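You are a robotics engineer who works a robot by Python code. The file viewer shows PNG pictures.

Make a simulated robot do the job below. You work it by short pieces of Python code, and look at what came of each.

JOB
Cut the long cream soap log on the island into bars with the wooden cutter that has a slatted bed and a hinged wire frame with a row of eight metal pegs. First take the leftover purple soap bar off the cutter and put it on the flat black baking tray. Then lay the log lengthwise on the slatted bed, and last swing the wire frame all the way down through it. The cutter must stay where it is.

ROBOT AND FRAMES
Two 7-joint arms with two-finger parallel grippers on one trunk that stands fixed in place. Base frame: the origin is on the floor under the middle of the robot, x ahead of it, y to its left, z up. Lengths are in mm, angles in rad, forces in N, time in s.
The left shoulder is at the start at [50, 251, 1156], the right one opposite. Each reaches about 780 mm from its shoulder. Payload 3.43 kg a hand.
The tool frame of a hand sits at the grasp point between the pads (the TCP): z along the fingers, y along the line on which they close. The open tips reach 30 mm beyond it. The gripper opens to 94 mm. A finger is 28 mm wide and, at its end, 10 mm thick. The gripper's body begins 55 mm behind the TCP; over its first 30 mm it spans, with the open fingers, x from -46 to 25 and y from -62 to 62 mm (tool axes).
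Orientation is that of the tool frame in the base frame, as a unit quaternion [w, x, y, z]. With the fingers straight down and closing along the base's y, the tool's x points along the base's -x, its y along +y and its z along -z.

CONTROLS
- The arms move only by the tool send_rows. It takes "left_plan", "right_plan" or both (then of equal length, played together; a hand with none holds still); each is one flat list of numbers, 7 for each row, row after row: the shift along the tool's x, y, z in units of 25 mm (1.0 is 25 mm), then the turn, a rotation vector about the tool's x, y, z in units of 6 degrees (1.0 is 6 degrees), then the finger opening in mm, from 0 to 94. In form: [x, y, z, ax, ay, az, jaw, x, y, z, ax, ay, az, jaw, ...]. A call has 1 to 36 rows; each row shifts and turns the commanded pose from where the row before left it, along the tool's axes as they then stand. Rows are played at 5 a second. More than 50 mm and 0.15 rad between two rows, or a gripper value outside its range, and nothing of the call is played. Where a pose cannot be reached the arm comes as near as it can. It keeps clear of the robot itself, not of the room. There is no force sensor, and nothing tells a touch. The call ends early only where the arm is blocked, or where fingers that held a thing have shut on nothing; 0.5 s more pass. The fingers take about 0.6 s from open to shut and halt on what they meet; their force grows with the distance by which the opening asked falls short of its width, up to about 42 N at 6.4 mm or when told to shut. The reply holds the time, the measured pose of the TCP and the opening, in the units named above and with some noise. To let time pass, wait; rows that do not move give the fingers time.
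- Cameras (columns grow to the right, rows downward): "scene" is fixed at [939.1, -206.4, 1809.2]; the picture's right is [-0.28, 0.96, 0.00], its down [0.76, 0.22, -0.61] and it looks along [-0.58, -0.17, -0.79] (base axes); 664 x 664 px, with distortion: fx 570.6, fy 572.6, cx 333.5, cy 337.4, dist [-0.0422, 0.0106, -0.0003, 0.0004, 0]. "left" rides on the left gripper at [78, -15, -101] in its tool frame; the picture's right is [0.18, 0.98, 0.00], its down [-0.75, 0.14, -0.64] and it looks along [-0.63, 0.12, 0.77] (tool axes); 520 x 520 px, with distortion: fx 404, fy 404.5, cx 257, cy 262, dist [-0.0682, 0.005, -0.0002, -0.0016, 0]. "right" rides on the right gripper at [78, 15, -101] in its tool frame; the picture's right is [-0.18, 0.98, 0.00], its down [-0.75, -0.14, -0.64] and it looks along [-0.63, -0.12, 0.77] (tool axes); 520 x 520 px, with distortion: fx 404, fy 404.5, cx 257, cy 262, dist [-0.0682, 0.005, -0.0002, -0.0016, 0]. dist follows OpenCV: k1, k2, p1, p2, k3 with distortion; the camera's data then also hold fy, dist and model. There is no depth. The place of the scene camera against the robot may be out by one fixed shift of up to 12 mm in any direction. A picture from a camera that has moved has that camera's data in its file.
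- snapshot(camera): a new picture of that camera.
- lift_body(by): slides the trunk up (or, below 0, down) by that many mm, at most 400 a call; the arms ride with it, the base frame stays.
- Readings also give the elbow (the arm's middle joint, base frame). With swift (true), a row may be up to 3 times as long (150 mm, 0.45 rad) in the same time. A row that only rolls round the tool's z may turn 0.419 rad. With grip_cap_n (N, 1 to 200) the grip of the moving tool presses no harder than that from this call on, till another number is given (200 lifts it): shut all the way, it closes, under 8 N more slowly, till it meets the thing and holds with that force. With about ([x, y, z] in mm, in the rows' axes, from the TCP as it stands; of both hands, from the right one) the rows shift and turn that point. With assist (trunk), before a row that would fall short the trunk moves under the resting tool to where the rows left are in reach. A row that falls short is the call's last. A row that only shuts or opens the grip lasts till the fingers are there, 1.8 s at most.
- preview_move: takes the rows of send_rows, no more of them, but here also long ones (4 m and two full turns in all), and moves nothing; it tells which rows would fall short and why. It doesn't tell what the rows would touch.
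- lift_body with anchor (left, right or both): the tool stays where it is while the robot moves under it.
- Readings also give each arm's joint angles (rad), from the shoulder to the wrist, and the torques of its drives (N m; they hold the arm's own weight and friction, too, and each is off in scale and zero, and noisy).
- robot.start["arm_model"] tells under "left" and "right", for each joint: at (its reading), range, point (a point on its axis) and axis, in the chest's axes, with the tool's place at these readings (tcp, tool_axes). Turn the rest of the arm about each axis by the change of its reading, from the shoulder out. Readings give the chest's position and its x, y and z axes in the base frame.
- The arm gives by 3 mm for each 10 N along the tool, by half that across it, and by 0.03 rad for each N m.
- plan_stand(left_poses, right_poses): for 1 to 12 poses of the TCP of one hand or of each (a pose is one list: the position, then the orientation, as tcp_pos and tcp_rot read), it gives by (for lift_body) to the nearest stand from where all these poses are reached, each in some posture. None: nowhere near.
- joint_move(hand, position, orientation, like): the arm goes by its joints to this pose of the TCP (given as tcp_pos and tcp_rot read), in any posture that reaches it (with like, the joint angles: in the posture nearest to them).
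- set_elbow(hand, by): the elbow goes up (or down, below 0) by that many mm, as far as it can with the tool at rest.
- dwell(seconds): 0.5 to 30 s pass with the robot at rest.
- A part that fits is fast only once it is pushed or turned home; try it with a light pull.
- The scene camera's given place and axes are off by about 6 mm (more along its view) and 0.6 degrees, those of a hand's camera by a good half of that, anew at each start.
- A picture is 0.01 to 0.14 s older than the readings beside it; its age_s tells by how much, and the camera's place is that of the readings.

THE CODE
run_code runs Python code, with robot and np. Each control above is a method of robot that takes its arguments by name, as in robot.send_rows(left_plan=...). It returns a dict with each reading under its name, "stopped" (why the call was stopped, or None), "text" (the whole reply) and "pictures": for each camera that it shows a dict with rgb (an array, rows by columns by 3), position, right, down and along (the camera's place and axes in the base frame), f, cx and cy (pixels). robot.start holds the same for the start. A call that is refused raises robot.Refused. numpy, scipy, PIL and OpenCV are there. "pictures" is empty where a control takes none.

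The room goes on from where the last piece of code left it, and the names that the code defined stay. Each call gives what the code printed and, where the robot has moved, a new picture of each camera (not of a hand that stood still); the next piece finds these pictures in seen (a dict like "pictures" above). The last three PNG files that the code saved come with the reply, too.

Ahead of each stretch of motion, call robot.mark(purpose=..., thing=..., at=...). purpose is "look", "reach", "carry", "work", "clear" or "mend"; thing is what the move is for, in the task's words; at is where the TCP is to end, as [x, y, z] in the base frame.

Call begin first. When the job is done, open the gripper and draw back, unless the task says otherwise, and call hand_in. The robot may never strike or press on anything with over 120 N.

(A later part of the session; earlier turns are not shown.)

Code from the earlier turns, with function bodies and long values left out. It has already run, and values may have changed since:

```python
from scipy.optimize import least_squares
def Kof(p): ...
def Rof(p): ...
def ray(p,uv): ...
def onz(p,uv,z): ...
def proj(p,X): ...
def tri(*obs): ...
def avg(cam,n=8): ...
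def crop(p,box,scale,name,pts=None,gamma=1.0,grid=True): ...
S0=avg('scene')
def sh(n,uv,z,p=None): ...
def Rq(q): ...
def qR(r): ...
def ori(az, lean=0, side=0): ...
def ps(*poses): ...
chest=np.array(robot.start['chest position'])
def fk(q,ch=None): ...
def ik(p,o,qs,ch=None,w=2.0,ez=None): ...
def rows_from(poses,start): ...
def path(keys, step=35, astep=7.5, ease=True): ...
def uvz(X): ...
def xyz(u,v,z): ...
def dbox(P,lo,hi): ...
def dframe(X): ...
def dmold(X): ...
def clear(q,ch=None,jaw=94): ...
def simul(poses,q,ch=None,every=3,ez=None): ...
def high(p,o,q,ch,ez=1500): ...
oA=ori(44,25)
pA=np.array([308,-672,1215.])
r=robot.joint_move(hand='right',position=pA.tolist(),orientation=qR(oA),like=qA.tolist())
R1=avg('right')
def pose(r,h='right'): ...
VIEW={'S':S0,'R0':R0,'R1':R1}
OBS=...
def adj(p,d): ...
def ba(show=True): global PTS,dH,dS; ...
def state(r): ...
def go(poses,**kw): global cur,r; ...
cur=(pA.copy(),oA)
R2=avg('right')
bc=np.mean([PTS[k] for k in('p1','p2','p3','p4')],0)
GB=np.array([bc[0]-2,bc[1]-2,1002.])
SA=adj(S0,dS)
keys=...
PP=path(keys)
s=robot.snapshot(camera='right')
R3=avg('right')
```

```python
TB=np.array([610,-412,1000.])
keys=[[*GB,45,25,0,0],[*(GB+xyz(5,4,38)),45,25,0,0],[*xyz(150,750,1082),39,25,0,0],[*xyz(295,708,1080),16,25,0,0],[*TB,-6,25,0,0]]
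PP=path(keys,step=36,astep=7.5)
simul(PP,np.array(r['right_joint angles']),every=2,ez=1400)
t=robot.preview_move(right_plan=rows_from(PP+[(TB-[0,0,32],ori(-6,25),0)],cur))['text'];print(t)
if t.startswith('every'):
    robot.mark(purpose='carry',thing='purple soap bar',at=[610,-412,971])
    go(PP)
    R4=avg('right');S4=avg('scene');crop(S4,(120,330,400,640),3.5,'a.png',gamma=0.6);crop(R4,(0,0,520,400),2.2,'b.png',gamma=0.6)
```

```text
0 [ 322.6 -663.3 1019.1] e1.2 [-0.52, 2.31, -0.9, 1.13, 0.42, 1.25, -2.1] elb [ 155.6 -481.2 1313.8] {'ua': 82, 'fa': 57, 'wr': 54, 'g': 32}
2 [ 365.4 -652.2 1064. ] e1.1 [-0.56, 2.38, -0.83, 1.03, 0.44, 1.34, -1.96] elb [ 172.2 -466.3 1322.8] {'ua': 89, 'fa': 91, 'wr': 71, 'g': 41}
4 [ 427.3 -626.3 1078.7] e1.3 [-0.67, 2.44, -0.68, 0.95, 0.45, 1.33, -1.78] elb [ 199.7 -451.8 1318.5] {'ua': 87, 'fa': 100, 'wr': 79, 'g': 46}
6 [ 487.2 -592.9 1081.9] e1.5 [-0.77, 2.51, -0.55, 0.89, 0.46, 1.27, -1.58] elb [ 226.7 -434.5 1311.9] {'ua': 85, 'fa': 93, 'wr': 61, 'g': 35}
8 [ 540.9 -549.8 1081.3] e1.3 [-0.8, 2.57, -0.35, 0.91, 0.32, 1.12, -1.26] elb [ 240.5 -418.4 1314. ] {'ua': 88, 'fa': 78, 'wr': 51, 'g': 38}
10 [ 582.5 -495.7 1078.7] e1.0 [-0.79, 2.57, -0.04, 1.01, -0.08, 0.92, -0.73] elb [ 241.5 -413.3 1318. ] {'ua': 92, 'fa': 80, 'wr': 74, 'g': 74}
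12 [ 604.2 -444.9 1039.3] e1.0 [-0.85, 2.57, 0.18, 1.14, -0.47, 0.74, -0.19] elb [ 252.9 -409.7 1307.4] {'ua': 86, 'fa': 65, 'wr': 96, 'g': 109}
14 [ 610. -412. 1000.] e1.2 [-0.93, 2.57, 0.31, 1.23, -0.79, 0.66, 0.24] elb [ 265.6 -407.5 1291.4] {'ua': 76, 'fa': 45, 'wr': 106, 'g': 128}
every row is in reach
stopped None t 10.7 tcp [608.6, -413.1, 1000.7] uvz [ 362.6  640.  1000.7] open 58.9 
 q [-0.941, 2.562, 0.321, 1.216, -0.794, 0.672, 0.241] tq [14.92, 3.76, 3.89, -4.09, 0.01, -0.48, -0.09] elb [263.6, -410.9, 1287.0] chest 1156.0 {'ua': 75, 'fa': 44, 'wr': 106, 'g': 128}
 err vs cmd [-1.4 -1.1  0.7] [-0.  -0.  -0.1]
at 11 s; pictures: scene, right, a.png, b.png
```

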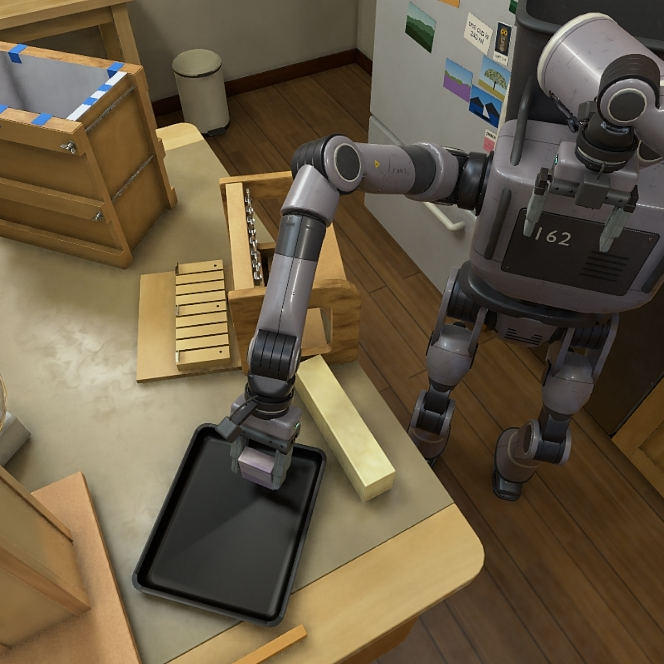

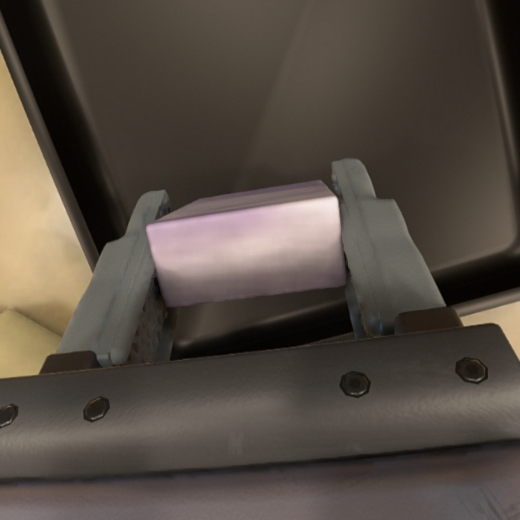

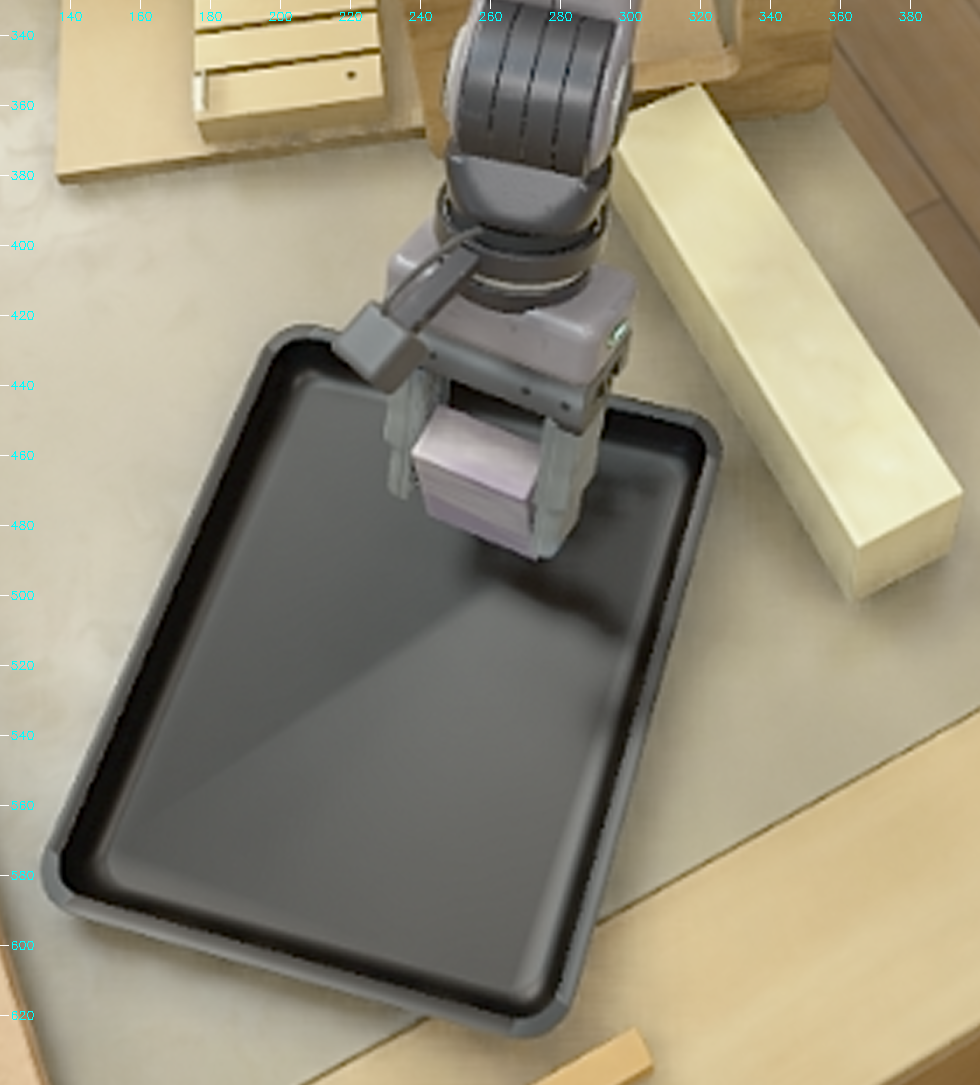

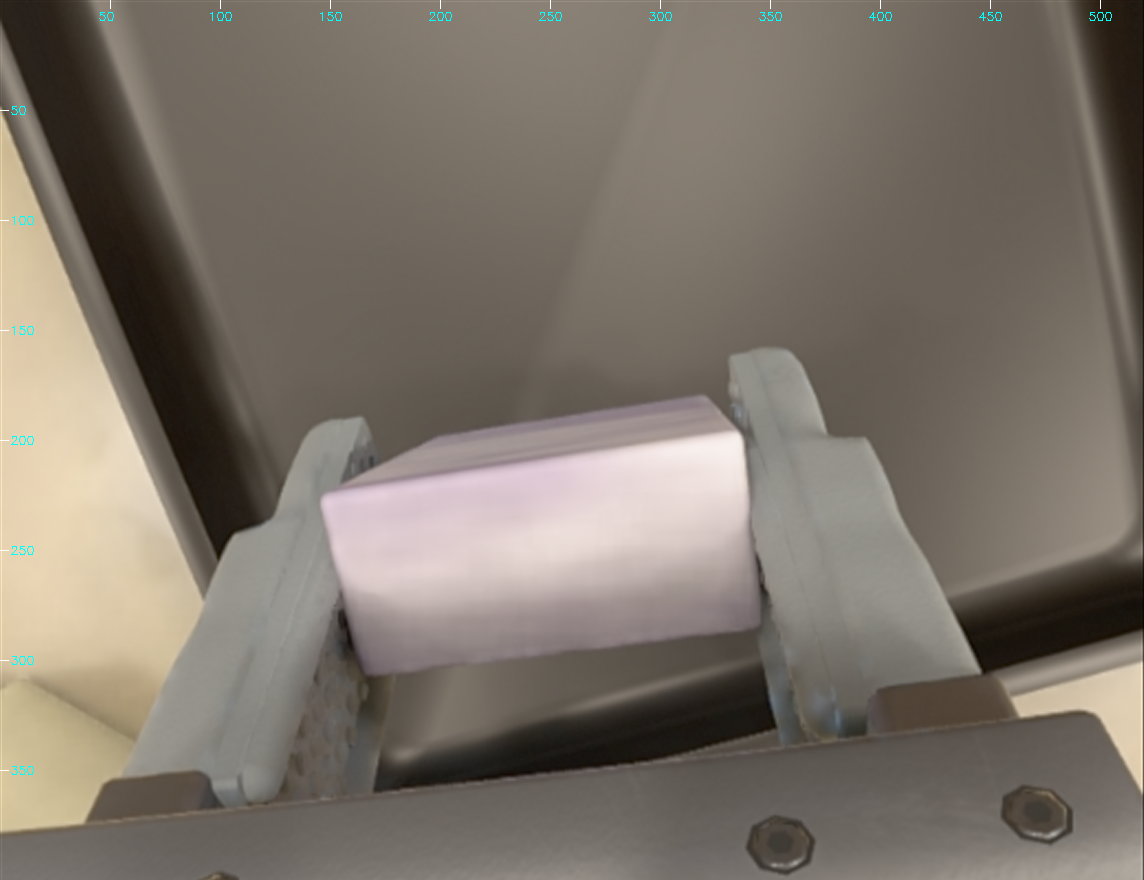

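```python
def vert(p,uvt,uvb,zt):
    T=onz(p,uvt,zt);s=least_squares(lambda h:proj(p,T-[0,0,h[0]])[0]-uvb,[10.]);return s.x[0]
print(vert(SA,(135.8,379.5),(137.6,383.2),932.5),vert(SA,(175.8,364.5),(178.6,371.5),954),vert(SA,(365.5,486),(364.3,502),984))
oT=ori(-6,25)
go([(TB-[0,0,14],oT,0),(TB-[0,0,23],oT,0),(TB-[0,0,27],oT,0),(TB-[0,0,29.5],oT,0)])
R5=avg('right',4);crop(R5,(100,130,420,380),3.5,'a.png',gamma=0.7)
```

```text
12.421284760930902 22.888565169232457 64.53259102559207
stopped None t 11.8 tcp [608.9, -412.4, 970.8] uvz [363.1 639.5 970.8] open 58.9 
 q [-1.028, 2.51, 0.419, 1.218, -0.944, 0.654, 0.321] tq [15.57, 3.94, 4.31, -3.27, -0.08, -0.5, -0.01] elb [268.8, -420.4, 1268.6] chest 1156.4 {'ua': 58, 'fa': 21, 'wr': 102, 'g': 128}
 err vs cmd [-1.1 -0.4  0.3] [ 0.1  0.1 -0.1]
at 12 s; pictures: scene, right, a.png
```

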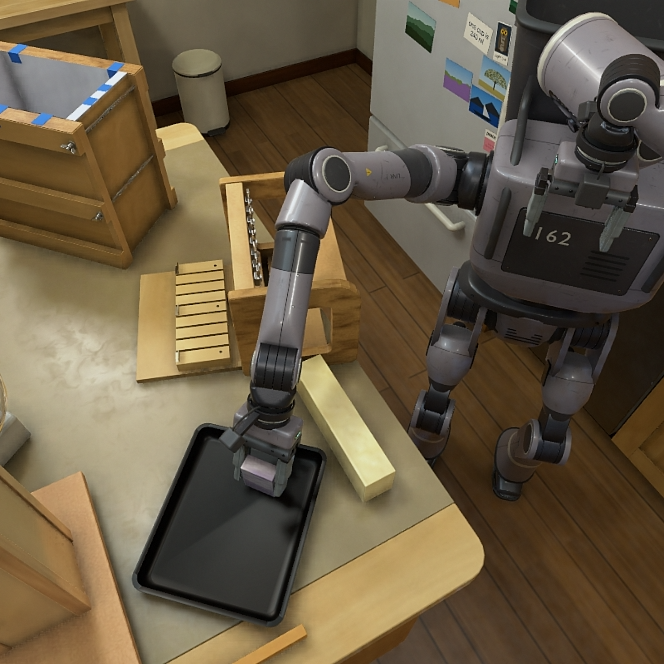

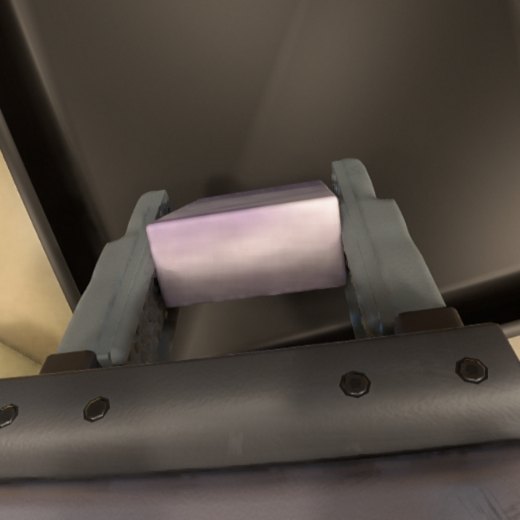

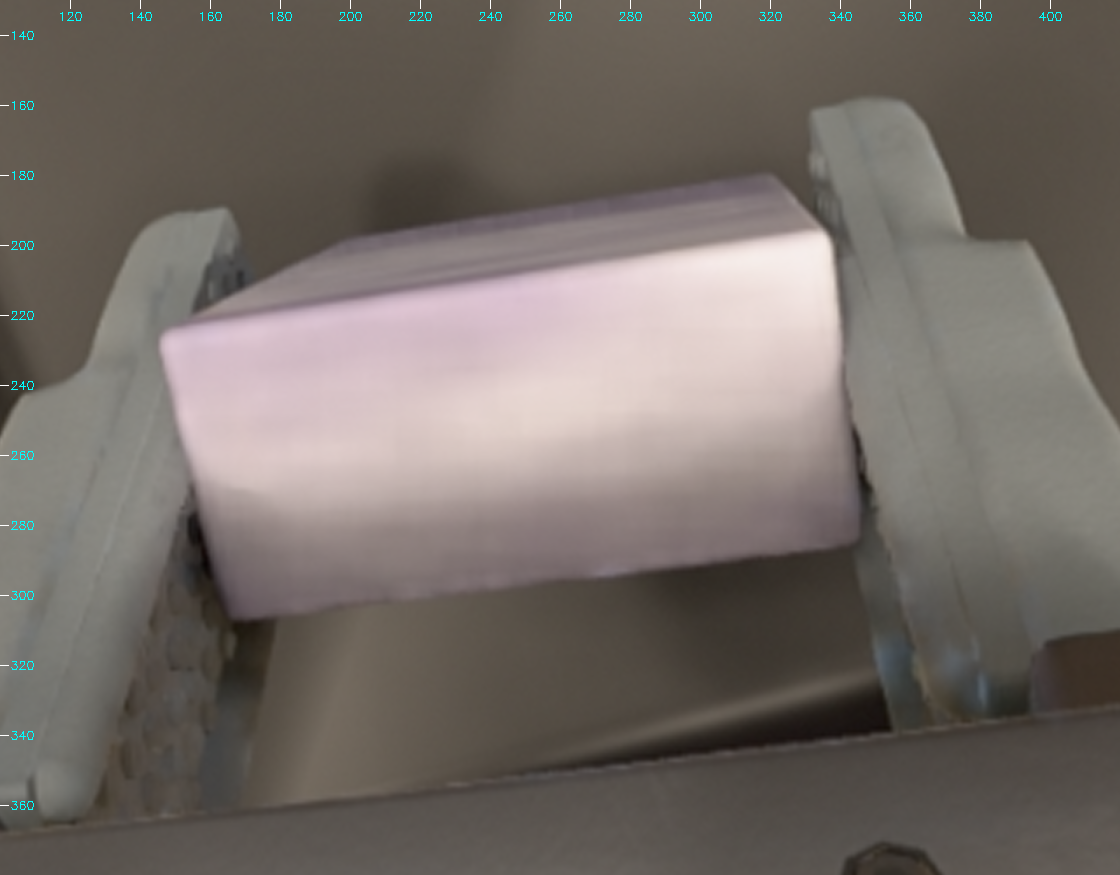

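```python
pT=TB-[0,0,32.5]
go([(pT,oT,0),(pT,oT,0),(pT,oT,80)])
S5=avg('scene');crop(S5,(160,250,240,380),9,'a.png',gamma=0.9)
crop(R2,(330,0,410,60),10,'b.png');crop(S0,(280,340,410,510),6,'c.png')
```

```text
stopped None t 12.9 tcp [608.9, -411.8, 968.0] uvz [363.4 639.  968. ] open 79.9 
 q [-1.031, 2.51, 0.417, 1.22, -0.944, 0.648, 0.321] tq [14.86, 3.88, 4.06, -3.1, -0.17, -0.46, 0.06] elb [269.6, -417.7, 1264.6] chest 1156.4 {'ua': 58, 'fa': 20, 'wr': 102, 'g': 128}
 err vs cmd [-1.1  0.2  0.5] [ 0.1  0.2 -0.1]
at 13 s; pictures: scene, right, a.png, b.png, c.png
```

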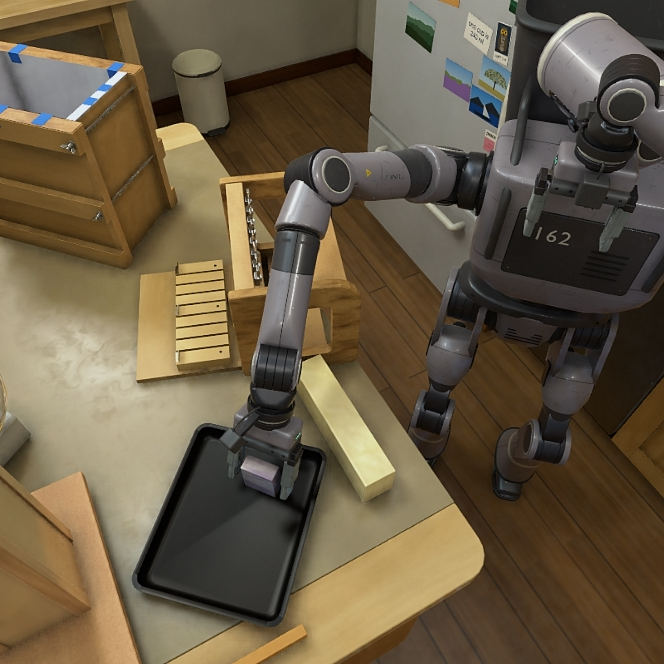

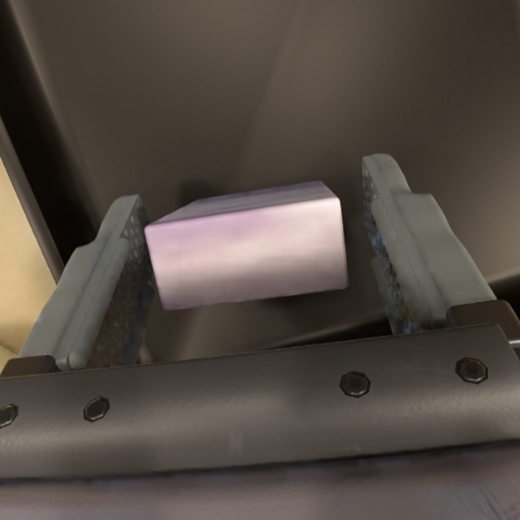

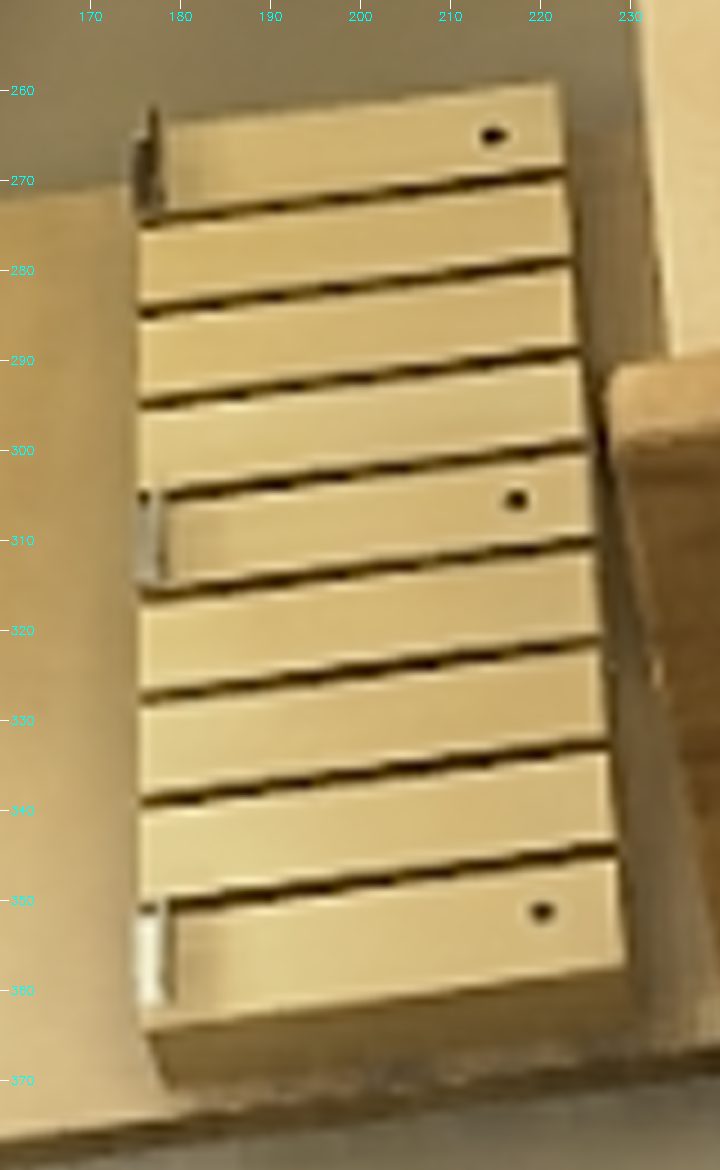

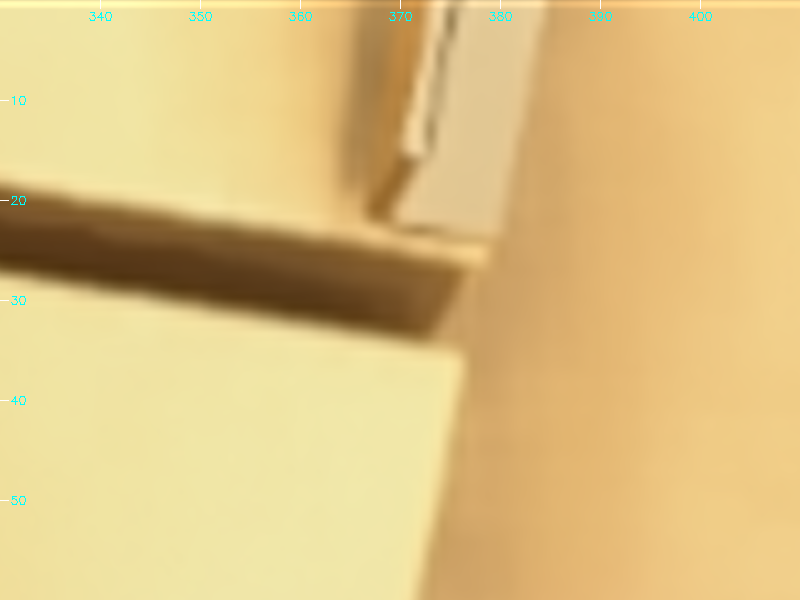

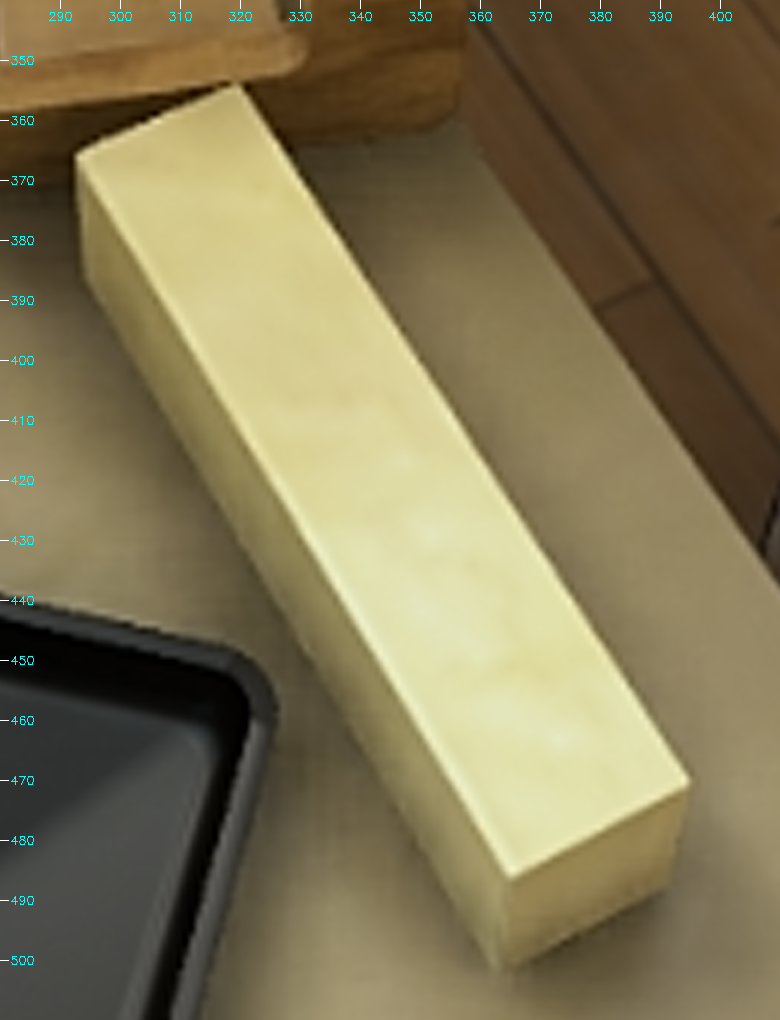

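```python
LC=np.array([onz(SA,uv,984.5) for uv in((365,486.6),(395.2,470.5),(319.5,353.3),(292.3,365.7))]);print(LC,uvz(LC))
lc=LC.mean(0);d=(LC[0]+LC[1]-LC[2]-LC[3])/2;laz=np.degrees(np.arctan2(d[1],d[0]));print(lc,np.linalg.norm(d),laz)
H1=adj(R1,dH);H2=adj(R2,dH)
print('stops',[uvz(onz(p,uv,954)) for p,uv in((H2,(367,22)),(H2,(378.5,26)),(H1,(332.5,56)),(H1,(312,183)),(H1,(292,294)))], vert(H2,(370,15.5),(367,21.7),963))
keys=[[*pT,-6,25,0,80],[*(pT+[-14,1,55]),-6,25,0,80],[555,-375,1062,18,14,0,84],[lc[0]+6,lc[1]-3,1055,laz-2,1,0,84],[lc[0],lc[1],1035,laz,0,0,84]]
PP=path(keys,step=34,astep=7.5)
simul(PP,np.array(r['right_joint angles']),every=1,ez=1400)
t=robot.preview_move(right_plan=rows_from(PP+[(np.array([lc[0],lc[1],968]),ori(laz),84)],cur))['text'];print(t)
if t.startswith('every'):
    robot.mark(purpose='reach',thing='cream soap log',at=[float(lc[0]),float(lc[1]),968])
    go(PP)
    R6=avg('right');crop(R6,(0,0,520,400),2.2,'a.png',pts=proj(adj(R6,dH),[LC[a]+t*(LC[b]-LC[a]) for a,b in((0,3),(1,2)) for t in np.linspace(0,1,9)]))
```

```text
[[ 593.6 -251.3  984.5]
 [ 555.2 -213.2  984.5]
 [ 376.7 -390.8  984.5]
 [ 415.6 -428.4  984.5]] [[420.8 488.3 984.5]
 [403.3 437.1 984.5]
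 [164.6 517.3 984.5]
 [182.8 568.2 984.5]]
[ 485.3 -320.9  984.5] 251.43357444841354 44.862832855696105
stops [array([ 97.2, 768.5, 954. ]), array([ 96.3, 774.8, 954. ]), array([ 97.1, 768.5, 954. ]), array([-14.8, 769.7, 954. ]), array([-127.1,  769.4,  954. ])] 9.967196059244811
0 [ 606.9 -411.9  983.8] e1.3 [-0.95, 2.57, 0.29, 1.25, -0.79, 0.62, 0.25] elb [ 268.1 -407.8 1286.9] {'ua': 73, 'fa': 35, 'wr': 101, 'g': 126}
1 [ 598.8 -411.3 1015.9] e1.0 [-0.86, 2.57, 0.26, 1.29, -0.77, 0.66, 0.25] elb [ 254.6 -408.2 1306.7] {'ua': 86, 'fa': 55, 'wr': 101, 'g': 119}
2 [ 584.7 -404.8 1041.1] e0.7 [-0.77, 2.57, 0.24, 1.33, -0.71, 0.73, 0.14] elb [ 241.  -408.6 1323.2] {'ua': 95, 'fa': 73, 'wr': 104, 'g': 112}
3 [ 575.1 -395.3 1052.3] e0.7 [-0.75, 2.57, 0.25, 1.32, -0.64, 0.82, -0.01] elb [ 237.1 -408.4 1327.8] {'ua': 98, 'fa': 83, 'wr': 109, 'g': 110}
4 [ 566.1 -385.6 1059.1] e0.7 [-0.74, 2.57, 0.28, 1.31, -0.62, 0.9, -0.13] elb [ 235.8 -408.  1329.6] {'ua': 99, 'fa': 90, 'wr': 113, 'g': 110}
5 [ 555.1 -375.1 1062. ] e0.7 [-0.74, 2.57, 0.3, 1.31, -0.62, 0.98, -0.23] elb [ 234.9 -407.5 1330.9] {'ua': 100, 'fa': 95, 'wr': 114, 'g': 110}
6 [ 540.4 -362.5 1061.7] e0.7 [-0.73, 2.57, 0.33, 1.35, -0.64, 1.04, -0.3] elb [ 233.  -407.1 1333.2] {'ua': 102, 'fa': 97, 'wr': 113, 'g': 109}
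7 [ 524.1 -348.7 1060.8] e0.6 [-0.71, 2.57, 0.36, 1.4, -0.67, 1.09, -0.35] elb [ 230.8 -406.6 1335.9] {'ua': 103, 'fa': 99, 'wr': 112, 'g': 106}
8 [ 506.8 -334.6 1058.8] e0.6 [-0.7, 2.57, 0.4, 1.46, -0.72, 1.14, -0.38] elb [ 228.8 -406.1 1338.3] {'ua': 104, 'fa': 100, 'wr': 109, 'g': 101}
9 [ 489.  -322.7 1051. ] e0.6 [-0.7, 2.57, 0.42, 1.53, -0.77, 1.16, -0.41] elb [ 227.9 -405.7 1339.6] {'ua': 105, 'fa': 96, 'wr': 103, 'g': 95}
10 [ 485.3 -320.9 1035. ] e0.6 [-0.72, 2.57, 0.41, 1.56, -0.79, 1.13, -0.41] elb [ 231.6 -405.8 1335.8] {'ua': 103, 'fa': 85, 'wr': 100, 'g': 92}
every row is in reach
stopped None t 15.6 tcp [486.0, -320.8, 1035.1] uvz [ 293.6  502.9 1035.1] open 83.8 
 q [-0.836, 2.421, 0.672, 1.55, -1.007, 1.272, -0.293] tq [12.46, 3.95, 5.19, -2.52, 0.07, 0.01, -0.04] elb [232.4, -437.2, 1300.8] chest 1156.4 {'ua': 78, 'fa': 71, 'wr': 100, 'g': 92}
 err vs cmd [0.7 0.1 0.1] [-0.   0.  -0.2]
at 16 s; pictures: scene, right, a.png
```

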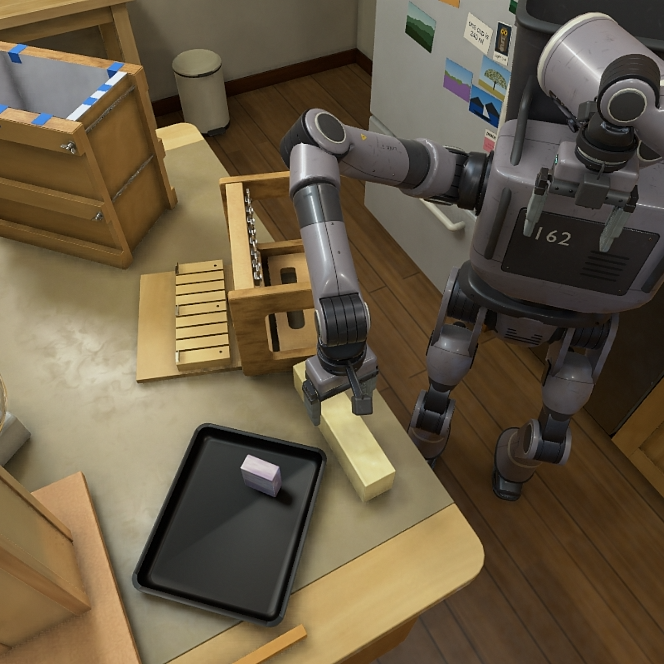

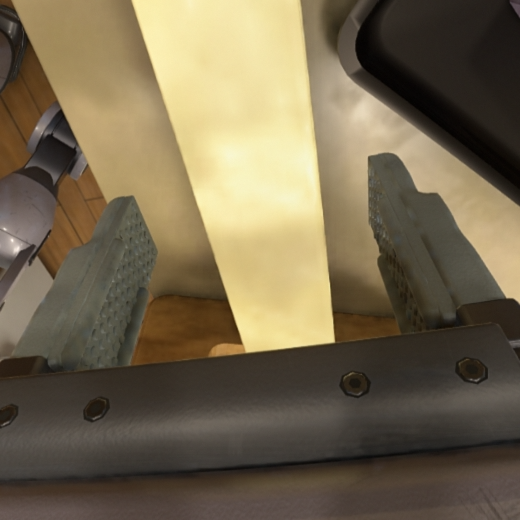

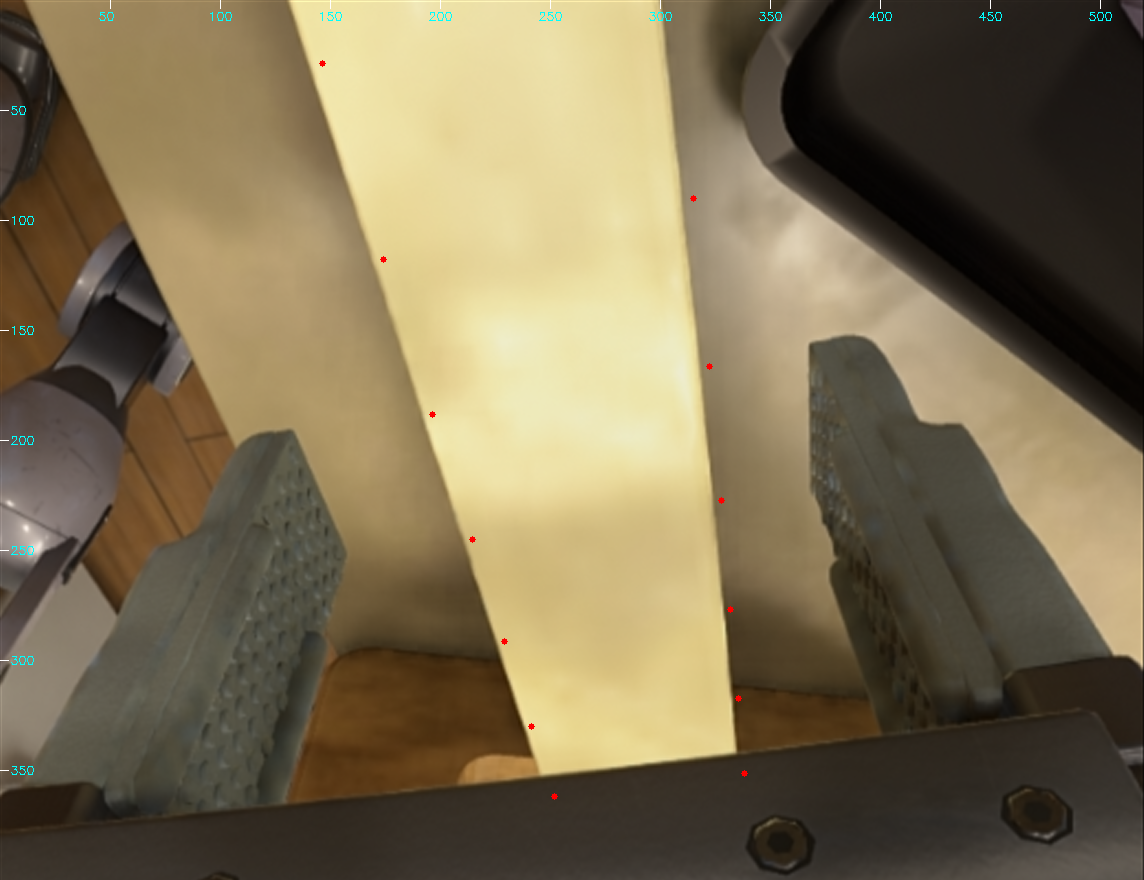

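```python
H6=adj(R6,dH)
def edge_pts(p,rows,lo,hi,sign):
    g=np.asarray(p['rgb'],float).sum(2);out=[]
    for v in rows:
        a,b=int(lo(v)),int(hi(v));d=sign*np.gradient(g[v-1:v+2].mean(0))[a:b];i=int(np.argmax(d));w=d[max(i-2,0):i+3].clip(0);out.append((a+(np.arange(max(i-2,0),max(i-2,0)+len(w))*w).sum()/w.sum(),v))
    return out
rows=range(20,340,40)
EL=edge_pts(R6,rows,lambda v:132+v*0.32-10,lambda v:132+v*0.32+10,1);ER=edge_pts(R6,rows,lambda v:301+v*0.1-10,lambda v:301+v*0.1+10,-1)
oL=ori(laz)
for E in(EL,ER): print(oL.inv().apply(np.array([onz(H6,e,984.5) for e in E])-lc)[:,:2].T)
GL=np.array([lc[0],lc[1],968.])+oL.apply([0,-1.2,0])
q=simul([(GL+[0,0,h],oL,84) for h in(45,20,0)],np.array(r['right_joint angles']),every=1)
LOGP=np.array([[x,y,z] for x in np.linspace(-126,126,15) for y in(-27,27) for z in(-16.5,48)])
BED=xyz(-3.3,739.5,1002)
keysL=[[*GL,laz,0,0,0],[*(GL+xyz(6,2,45)),laz+2,0,0,0],[*xyz(283,585,1055),62,0,0,0],[*xyz(222,705,1062),62,0,0,0],[*xyz(115,750,1058),42,0,0,0],[*xyz(10,742,1040),27.5,0,0,0],[*(BED+[0,0,20]),26.3,0,0,0]]
PL=path(keysL,step=28,astep=5.5)
simul(PL,q,every=2)
print([(int(dframe(p+o.apply(LOGP)).min()),int(dbox(p+o.apply(LOGP),[595,-442,920],[628,-382,988]).min())) for p,o,j in PL])
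print(robot.preview_move(right_plan=rows_from([(GL,oL,84)]+PL,cur))['text'])
```

```text
[[ 65.8  52.8  38.3  22.2   4.1 -16.8 -40.9 -69.4]
 [-29.1 -29.  -29.  -29.  -28.9 -28.9 -29.1 -29.1]]
[[ 55.6  42.7  28.4  12.4  -5.7 -26.5 -50.7 -79.3]
 [ 25.   24.9  24.8  25.   25.1  25.3  25.2  25.3]]
0 [ 484.4 -320.1 1013. ] e0.0 [-0.87, 2.42, 0.66, 1.58, -1.03, 1.22, -0.27] elb [ 237.3 -439.  1293.1] {'ua': 72, 'fa': 56, 'wr': 100, 'g': 93}
1 [ 484.4 -320.1  988. ] e0.0 [-0.92, 2.42, 0.64, 1.59, -1.06, 1.16, -0.26] elb [ 243.7 -438.9 1284.1] {'ua': 66, 'fa': 39, 'wr': 100, 'g': 93}
2 [ 484.4 -320.1  968. ] e0.0 [-0.96, 2.42, 0.63, 1.59, -1.08, 1.11, -0.25] elb [ 249.2 -438.1 1276.6] {'ua': 62, 'fa': 26, 'wr': 100, 'g': 93}
0 [ 485.8 -319.6  981.9] e0.0 [-0.93, 2.42, 0.64, 1.58, -1.06, 1.15, -0.26] elb [ 246.3 -437.8 1281.5] {'ua': 65, 'fa': 36, 'wr': 101, 'g': 94}
2 [ 498.1 -331.8 1030.9] e0.0 [-0.88, 2.42, 0.69, 1.48, -1.02, 1.28, -0.44] elb [ 239.2 -437.8 1292.1] {'ua': 72, 'fa': 67, 'wr': 107, 'g': 100}
4 [ 511.3 -381.1 1051.7] e0.0 [-0.89, 2.37, 0.71, 1.33, -1.02, 1.38, -0.76] elb [ 233.8 -447.9 1284.9] {'ua': 66, 'fa': 73, 'wr': 100, 'g': 89}
6 [ 512.8 -436.3 1058.3] e0.0 [-0.9, 2.32, 0.7, 1.2, -1.04, 1.44, -0.94] elb [ 226.4 -459.9 1276.1] {'ua': 59, 'fa': 72, 'wr': 79, 'g': 65}
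8 [ 512.2 -492.1 1061.2] e0.0 [-0.93, 2.29, 0.69, 1.03, -1.04, 1.49, -1.11] elb [ 225.  -466.6 1265.7] {'ua': 51, 'fa': 68, 'wr': 56, 'g': 40}
10 [ 508.6 -547.5 1061.9] e0.0 [-1.0, 2.28, 0.7, 0.81, -1.02, 1.53, -1.29] elb [ 231.2 -467.7 1252.7] {'ua': 43, 'fa': 64, 'wr': 49, 'g': 29}
12 [ 475.3 -591.3 1060.4] e0.0 [-0.94, 2.18, 0.65, 0.83, -1.06, 1.54, -1.21] elb [ 205.9 -487.7 1249.5] {'ua': 39, 'fa': 65, 'wr': 45, 'g': 25}
14 [ 431.3 -624.  1057.7] e0.0 [-0.8, 2.04, 0.58, 0.93, -1.15, 1.55, -1.06] elb [ 165.6 -511.2 1245. ] {'ua': 36, 'fa': 70, 'wr': 53, 'g': 32}
16 [ 380.7 -646.6 1051.8] e0.0 [-0.57, 1.85, 0.52, 1.08, -1.33, 1.61, -0.91] elb [ 115.7 -533.5 1224.4] {'ua': 21, 'fa': 40, 'wr': 59, 'g': 38}
18 [ 331.6 -662.6 1034. ] e0.0 [-0.37, 1.59, 0.57, 1.22, -1.62, 1.77, -0.82] elb [  73.  -547.7 1167. ] {'ua': -32, 'fa': -20, 'wr': 46, 'g': 33}
19 [ 324.7 -664.4 1022. ] e0.0 [-0.35, 1.54, 0.59, 1.24, -1.68, 1.79, -0.81] elb [  67.2 -548.2 1152.5] {'ua': -45, 'fa': -35, 'wr': 43, 'g': 32}
[(15, 94), (20, 92), (23, 80), (23, 63), (20, 49), (10, 39), (7, 30), (19, 25), (31, 25), (44, 25), (53, 27), (53, 46), (50, 74), (48, 95), (48, 119), (48, 143), (47, 168), (48, 192), (50, 214), (50, 221)]
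every row is in reach
at 16 s; pictures: scene
```

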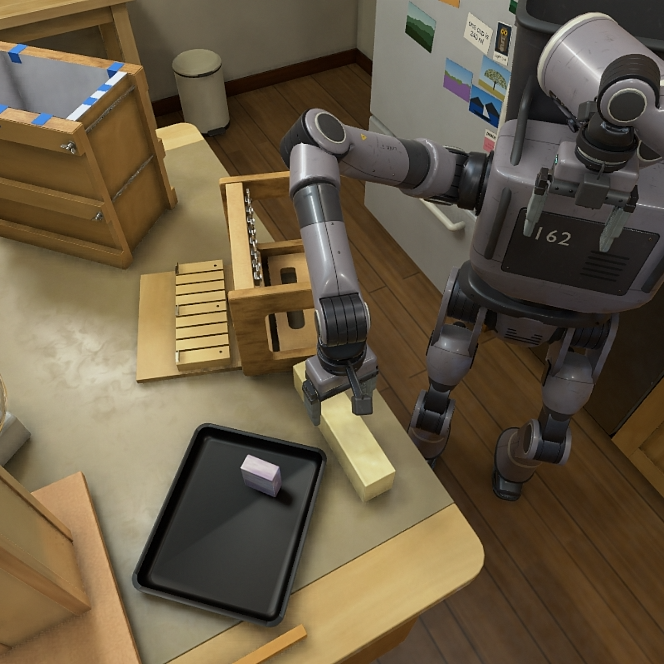

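```python
GL=np.array([lc[0],lc[1],968.])+oL.apply([0,-1.6,0])
qnow=np.array(r['right_joint angles'])
print('model check on last move:');simul(PP,np.array([-1.031,2.51,0.417,1.22,-0.944,0.648,0.321]),every=20)
keysL=[[*GL,laz,0,0,0],[*(GL+xyz(8,0,48)),laz+3,0,0,0],[*xyz(296,585,1062),64,0,0,0],[*xyz(228,703,1068),64,0,0,0],[*xyz(115,752,1060),42,0,0,0],[*xyz(10,742,1040),27.5,0,0,0],[*(BED+[0,0,20]),26.3,0,0,0]]
PL=path(keysL,step=28,astep=5.5)
print([(int(dframe(p+o.apply(LOGP)).min()),int(dbox(p+o.apply(LOGP),[595,-442,920],[628,-382,988]).min())) for p,o,j in PL])
qh,e=high(GL,oL,qnow,chest);print('high at grasp');simul(PL,qh,every=3)
for k in(11,13):
    print('raise at',k);q=simul(PL[:k+1],ik(GL,oL,qnow)[0],every=4)
    qh,e=high(PL[k][0],PL[k][1],q,chest);print(qh.round(2).tolist(),fk(qh)[2][3]);simul(PL[k+1:]+[(BED,ori(26.3),60)],qh,every=3)
print(robot.preview_move(right_plan=rows_from([(GL,oL,84)]+PL,cur))['text'])
```

```text
model check on last move:
0 [ 606.9 -411.9  983.8] e0.0 [-0.99, 2.5, 0.41, 1.24, -0.94, 0.68, 0.32] elb [ 264.6 -421.4 1275. ] {'ua': 63, 'fa': 29, 'wr': 102, 'g': 127}
10 [ 485.3 -320.9 1035. ] e0.0 [-0.78, 2.48, 0.55, 1.56, -0.92, 1.21, -0.33] elb [ 232.1 -425.2 1316.4] {'ua': 89, 'fa': 78, 'wr': 101, 'g': 93}
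[(16, 96), (21, 95), (28, 84), (32, 65), (34, 50), (29, 41), (17, 34), (24, 31), (34, 31), (44, 31), (53, 31), (55, 35), (53, 55), (51, 80), (50, 99), (50, 122), (49, 145), (48, 169), (49, 193), (50, 214), (50, 221)]
high at grasp
0 [ 485.3 -317.8  981.5] e0.0 [-0.83, 2.57, 0.41, 1.58, -0.85, 1.01, -0.37] elb [ 250.5 -405.9 1314.5] {'ua': 91, 'fa': 51, 'wr': 102, 'g': 94}
3 [ 510.1 -343.7 1045.8] e0.0 [-0.8, 2.54, 0.49, 1.39, -0.82, 1.23, -0.69] elb [ 242.1 -411.9 1318.7] {'ua': 92, 'fa': 89, 'wr': 114, 'g': 106}
6 [ 524.1 -420.8 1064.2] e0.0 [-0.84, 2.46, 0.5, 1.16, -0.84, 1.36, -1.03] elb [ 239.4 -431.  1300.8] {'ua': 79, 'fa': 87, 'wr': 97, 'g': 81}
9 [ 518.9 -502.9 1067.7] e0.0 [-0.9, 2.38, 0.49, 0.93, -0.85, 1.44, -1.26] elb [ 236.4 -448.2 1280.7] {'ua': 63, 'fa': 78, 'wr': 61, 'g': 40}
12 [ 490.  -577.7 1065.9] e0.0 [-0.92, 2.29, 0.45, 0.78, -0.86, 1.49, -1.33] elb [ 223.1 -468.1 1265.6] {'ua': 51, 'fa': 71, 'wr': 48, 'g': 29}
15 [ 430.  -626.9 1059.2] e0.0 [-0.71, 2.12, 0.31, 0.92, -0.96, 1.47, -1.11] elb [ 171.  -500.5 1266. ] {'ua': 50, 'fa': 82, 'wr': 56, 'g': 34}
18 [ 354.2 -655.8 1046.4] e0.0 [-0.24, 1.91, 0.02, 1.15, -1.17, 1.5, -0.9] elb [  94.4 -530.6 1249.1] {'ua': 31, 'fa': 61, 'wr': 54, 'g': 36}
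20 [ 324.7 -664.4 1022. ] e0.0 [0.03, 1.88, -0.28, 1.24, -1.2, 1.45, -0.86] elb [  67.7 -536.  1240.8] {'ua': 21, 'fa': 48, 'wr': 43, 'g': 32}
raise at 11
0 [ 485.3 -317.8  981.5] e0.0 [-0.93, 2.42, 0.64, 1.58, -1.06, 1.14, -0.26] elb [ 246.7 -437.4 1281.7] {'ua': 65, 'fa': 36, 'wr': 102, 'g': 94}
4 [ 519.6 -367.3 1056. ] e0.0 [-0.91, 2.42, 0.73, 1.29, -1.01, 1.39, -0.76] elb [ 242.7 -438.1 1286.7] {'ua': 68, 'fa': 79, 'wr': 114, 'g': 102}
8 [ 521.3 -475.6 1067. ] e0.0 [-0.95, 2.33, 0.72, 1.02, -1.03, 1.5, -1.12] elb [ 233.3 -458.2 1268.4] {'ua': 54, 'fa': 73, 'wr': 72, 'g': 55}
11 [ 506.1 -555.7 1067.3] e0.0 [-1.01, 2.28, 0.7, 0.78, -1.03, 1.55, -1.32] elb [ 231.1 -468.  1252.3] {'ua': 42, 'fa': 67, 'wr': 51, 'g': 32}
[-0.9, 2.56, -0.13, 0.78, -0.24, 1.37, -1.57] [ 256.9 -415.1 1295.9]
0 [ 490.  -577.7 1065.9] e0.0 [-0.87, 2.52, -0.17, 0.78, -0.24, 1.36, -1.53] elb [ 248.1 -425.4 1296. ] {'ua': 76, 'fa': 78, 'wr': 48, 'g': 29}
3 [ 430.  -626.9 1059.2] e0.0 [-0.72, 2.43, -0.34, 0.92, -0.26, 1.29, -1.38] elb [ 211.1 -449.1 1310.9] {'ua': 82, 'fa': 86, 'wr': 56, 'g': 34}
6 [ 354.2 -655.8 1046.4] e0.0 [-0.48, 2.39, -0.57, 1.15, -0.28, 1.16, -1.28] elb [ 163.1 -462.5 1333.6] {'ua': 96, 'fa': 87, 'wr': 54, 'g': 36}
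9 [ 324.7 -664.4 1002. ] e0.0 [-0.46, 2.33, -0.65, 1.25, -0.3, 1.03, -1.27] elb [ 152.4 -474.7 1324.9] {'ua': 90, 'fa': 50, 'wr': 42, 'g': 32}
raise at 13
0 [ 485.3 -317.8  981.5] e0.0 [-0.93, 2.42, 0.64, 1.58, -1.06, 1.14, -0.26] elb [ 246.7 -437.4 1281.7] {'ua': 65, 'fa': 36, 'wr': 102, 'g': 94}
4 [ 519.6 -367.3 1056. ] e0.0 [-0.91, 2.42, 0.73, 1.29, -1.01, 1.39, -0.76] elb [ 242.7 -438.1 1286.7] {'ua': 68, 'fa': 79, 'wr': 114, 'g': 102}
8 [ 521.3 -475.6 1067. ] e0.0 [-0.95, 2.33, 0.72, 1.02, -1.03, 1.5, -1.12] elb [ 233.3 -458.2 1268.4] {'ua': 54, 'fa': 73, 'wr': 72, 'g': 55}
12 [ 490.  -577.7 1065.9] e0.0 [-0.98, 2.23, 0.68, 0.78, -1.05, 1.55, -1.28] elb [ 219.1 -478.  1250.7] {'ua': 40, 'fa': 66, 'wr': 48, 'g': 29}
13 [ 472.1 -595.9 1064.1] e0.0 [-0.93, 2.17, 0.65, 0.82, -1.07, 1.55, -1.21] elb [ 204.1 -488.8 1249.7] {'ua': 39, 'fa': 68, 'wr': 48, 'g': 25}
[-0.86, 2.56, -0.37, 0.82, -0.06, 1.33, -1.55] [ 248.1 -420.3 1302.2]
0 [ 452.6 -612.  1062. ] e0.0 [-0.81, 2.53, -0.42, 0.86, -0.06, 1.31, -1.5] elb [ 237.7 -427.4 1307.3] {'ua': 83, 'fa': 80, 'wr': 52, 'g': 29}
3 [ 379.7 -647.7 1052.3] e0.0 [-0.63, 2.48, -0.61, 1.08, -0.08, 1.19, -1.41] elb [ 197.5 -442.4 1331.5] {'ua': 96, 'fa': 92, 'wr': 60, 'g': 39}
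6 [ 324.7 -664.4 1022. ] e0.0 [-0.52, 2.44, -0.75, 1.24, -0.08, 1.05, -1.4] elb [ 172.3 -453.9 1337.6] {'ua': 98, 'fa': 66, 'wr': 43, 'g': 32}
7 [ 324.7 -664.4 1002. ] e0.0 [-0.56, 2.41, -0.73, 1.25, -0.08, 1.01, -1.4] elb [ 175.8 -458.8 1329.5] {'ua': 93, 'fa': 50, 'wr': 42, 'g': 32}
every row is in reach
at 16 s; pictures: scene
```

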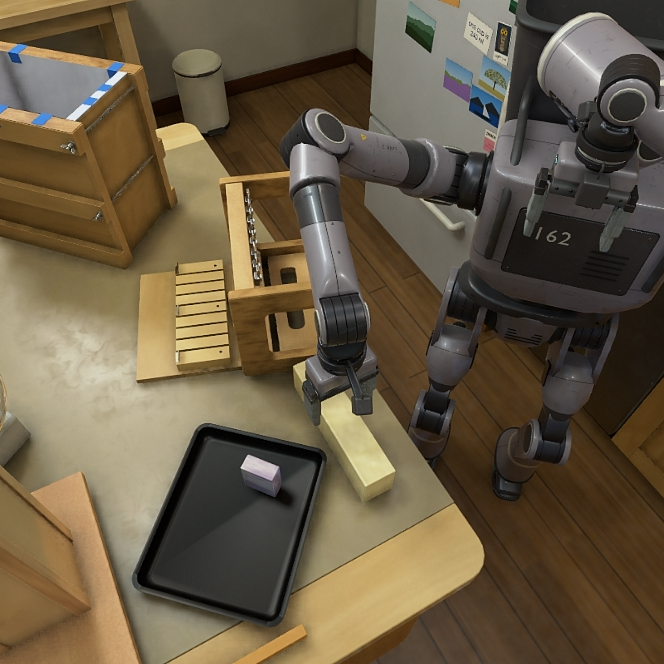

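```python
go([(GL+[0,0,50],oL,84),(GL+[0,0,28],oL,84),(GL+[0,0,9],oL,84),(GL,oL,84),(GL,oL,0)],grip_cap_n=36)
R7=avg('right',4);S7=avg('scene',4);crop(S7,(270,320,420,520),5,'a.png',pts=proj(SA,LC))
```

```text
stopped None t 18.0 tcp [484.5, -321.0, 966.7] uvz [292.1 502.4 966.7] open 59.4 
 q [-0.951, 2.428, 0.62, 1.587, -1.066, 1.107, -0.26] tq [12.91, 2.99, 5.52, -1.95, 0.14, 0.13, -0.14] elb [247.9, -436.0, 1277.7] chest 1156.4 {'ua': 63, 'fa': 26, 'wr': 98, 'g': 91}
 err vs cmd [ 0.4 -1.2 -1.3] [ 0.   0.  -0.2]
at 18 s; pictures: scene, right, a.png
```

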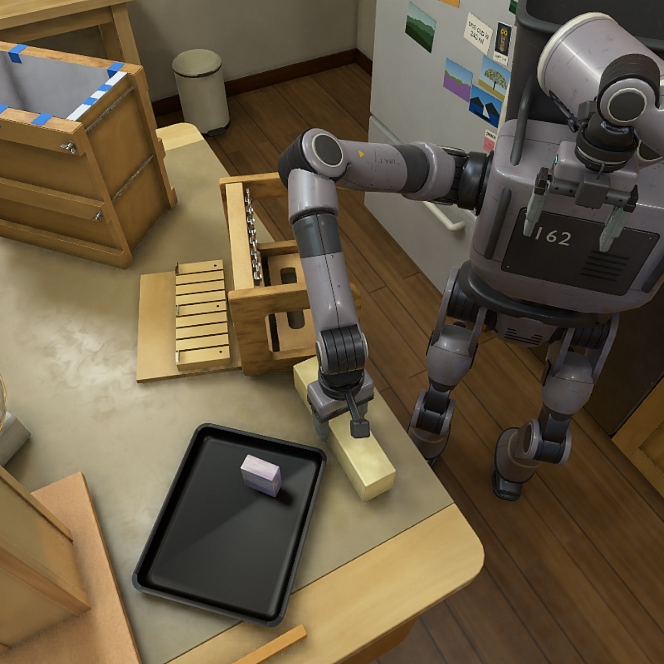

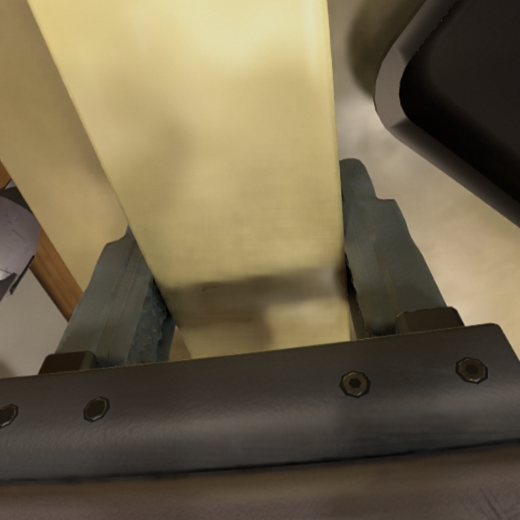

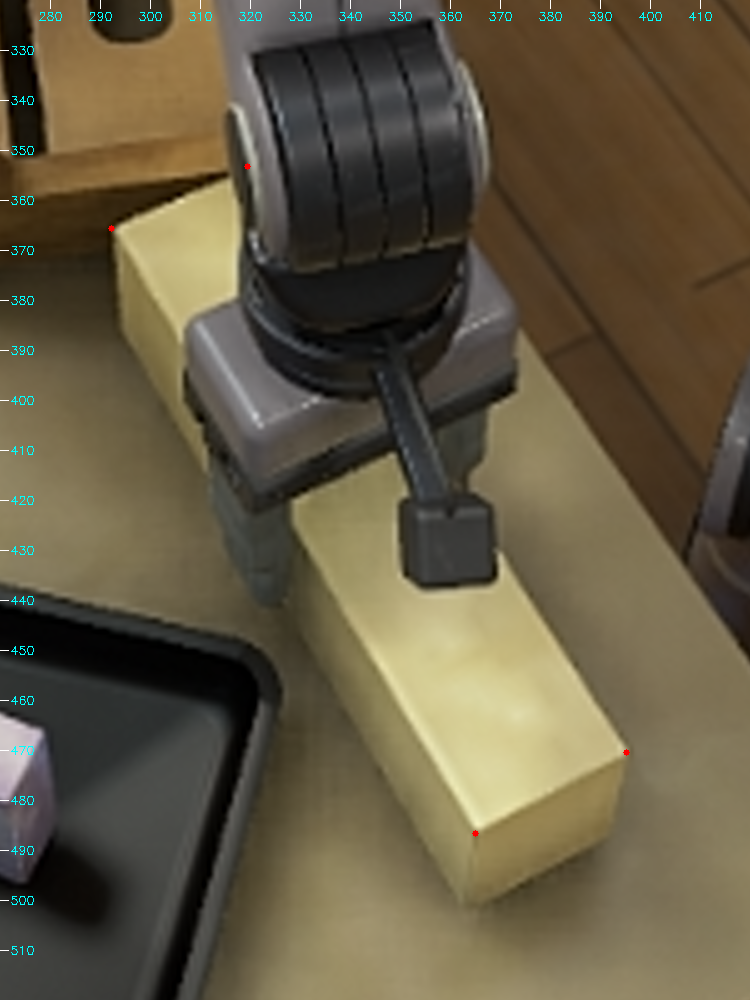

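```python
rG=r
robot.mark(purpose='carry',thing='cream soap log',at=BED.tolist())
go([(GL+[0,0,5],oL,0)]+PL[:12])
S8=avg('scene',4)
pg,og=pose(rG);LCt=og.inv().apply(LC-pg)
p,o=pose(r);crop(S8,(150,280,400,500),4,'a.png',pts=proj(SA,p+o.apply(LCt)))
```

```text
stopped None t 21.4 tcp [506.6, -558.4, 1068.5] uvz [ 206.7  725.1 1068.5] open 59.4 
 q [-0.998, 2.297, 0.663, 0.757, -0.993, 1.545, -1.339] tq [17.71, 7.68, 5.51, -3.49, 0.07, -0.01, -0.02] elb [234.4, -462.8, 1255.8] chest 1155.7 {'ua': 43, 'fa': 69, 'wr': 54, 'g': 35}
 err vs cmd [ 0.5 -2.7  1.2] [-0.1 -0.1 -0.2]
at 21 s; pictures: scene, right, a.png
```

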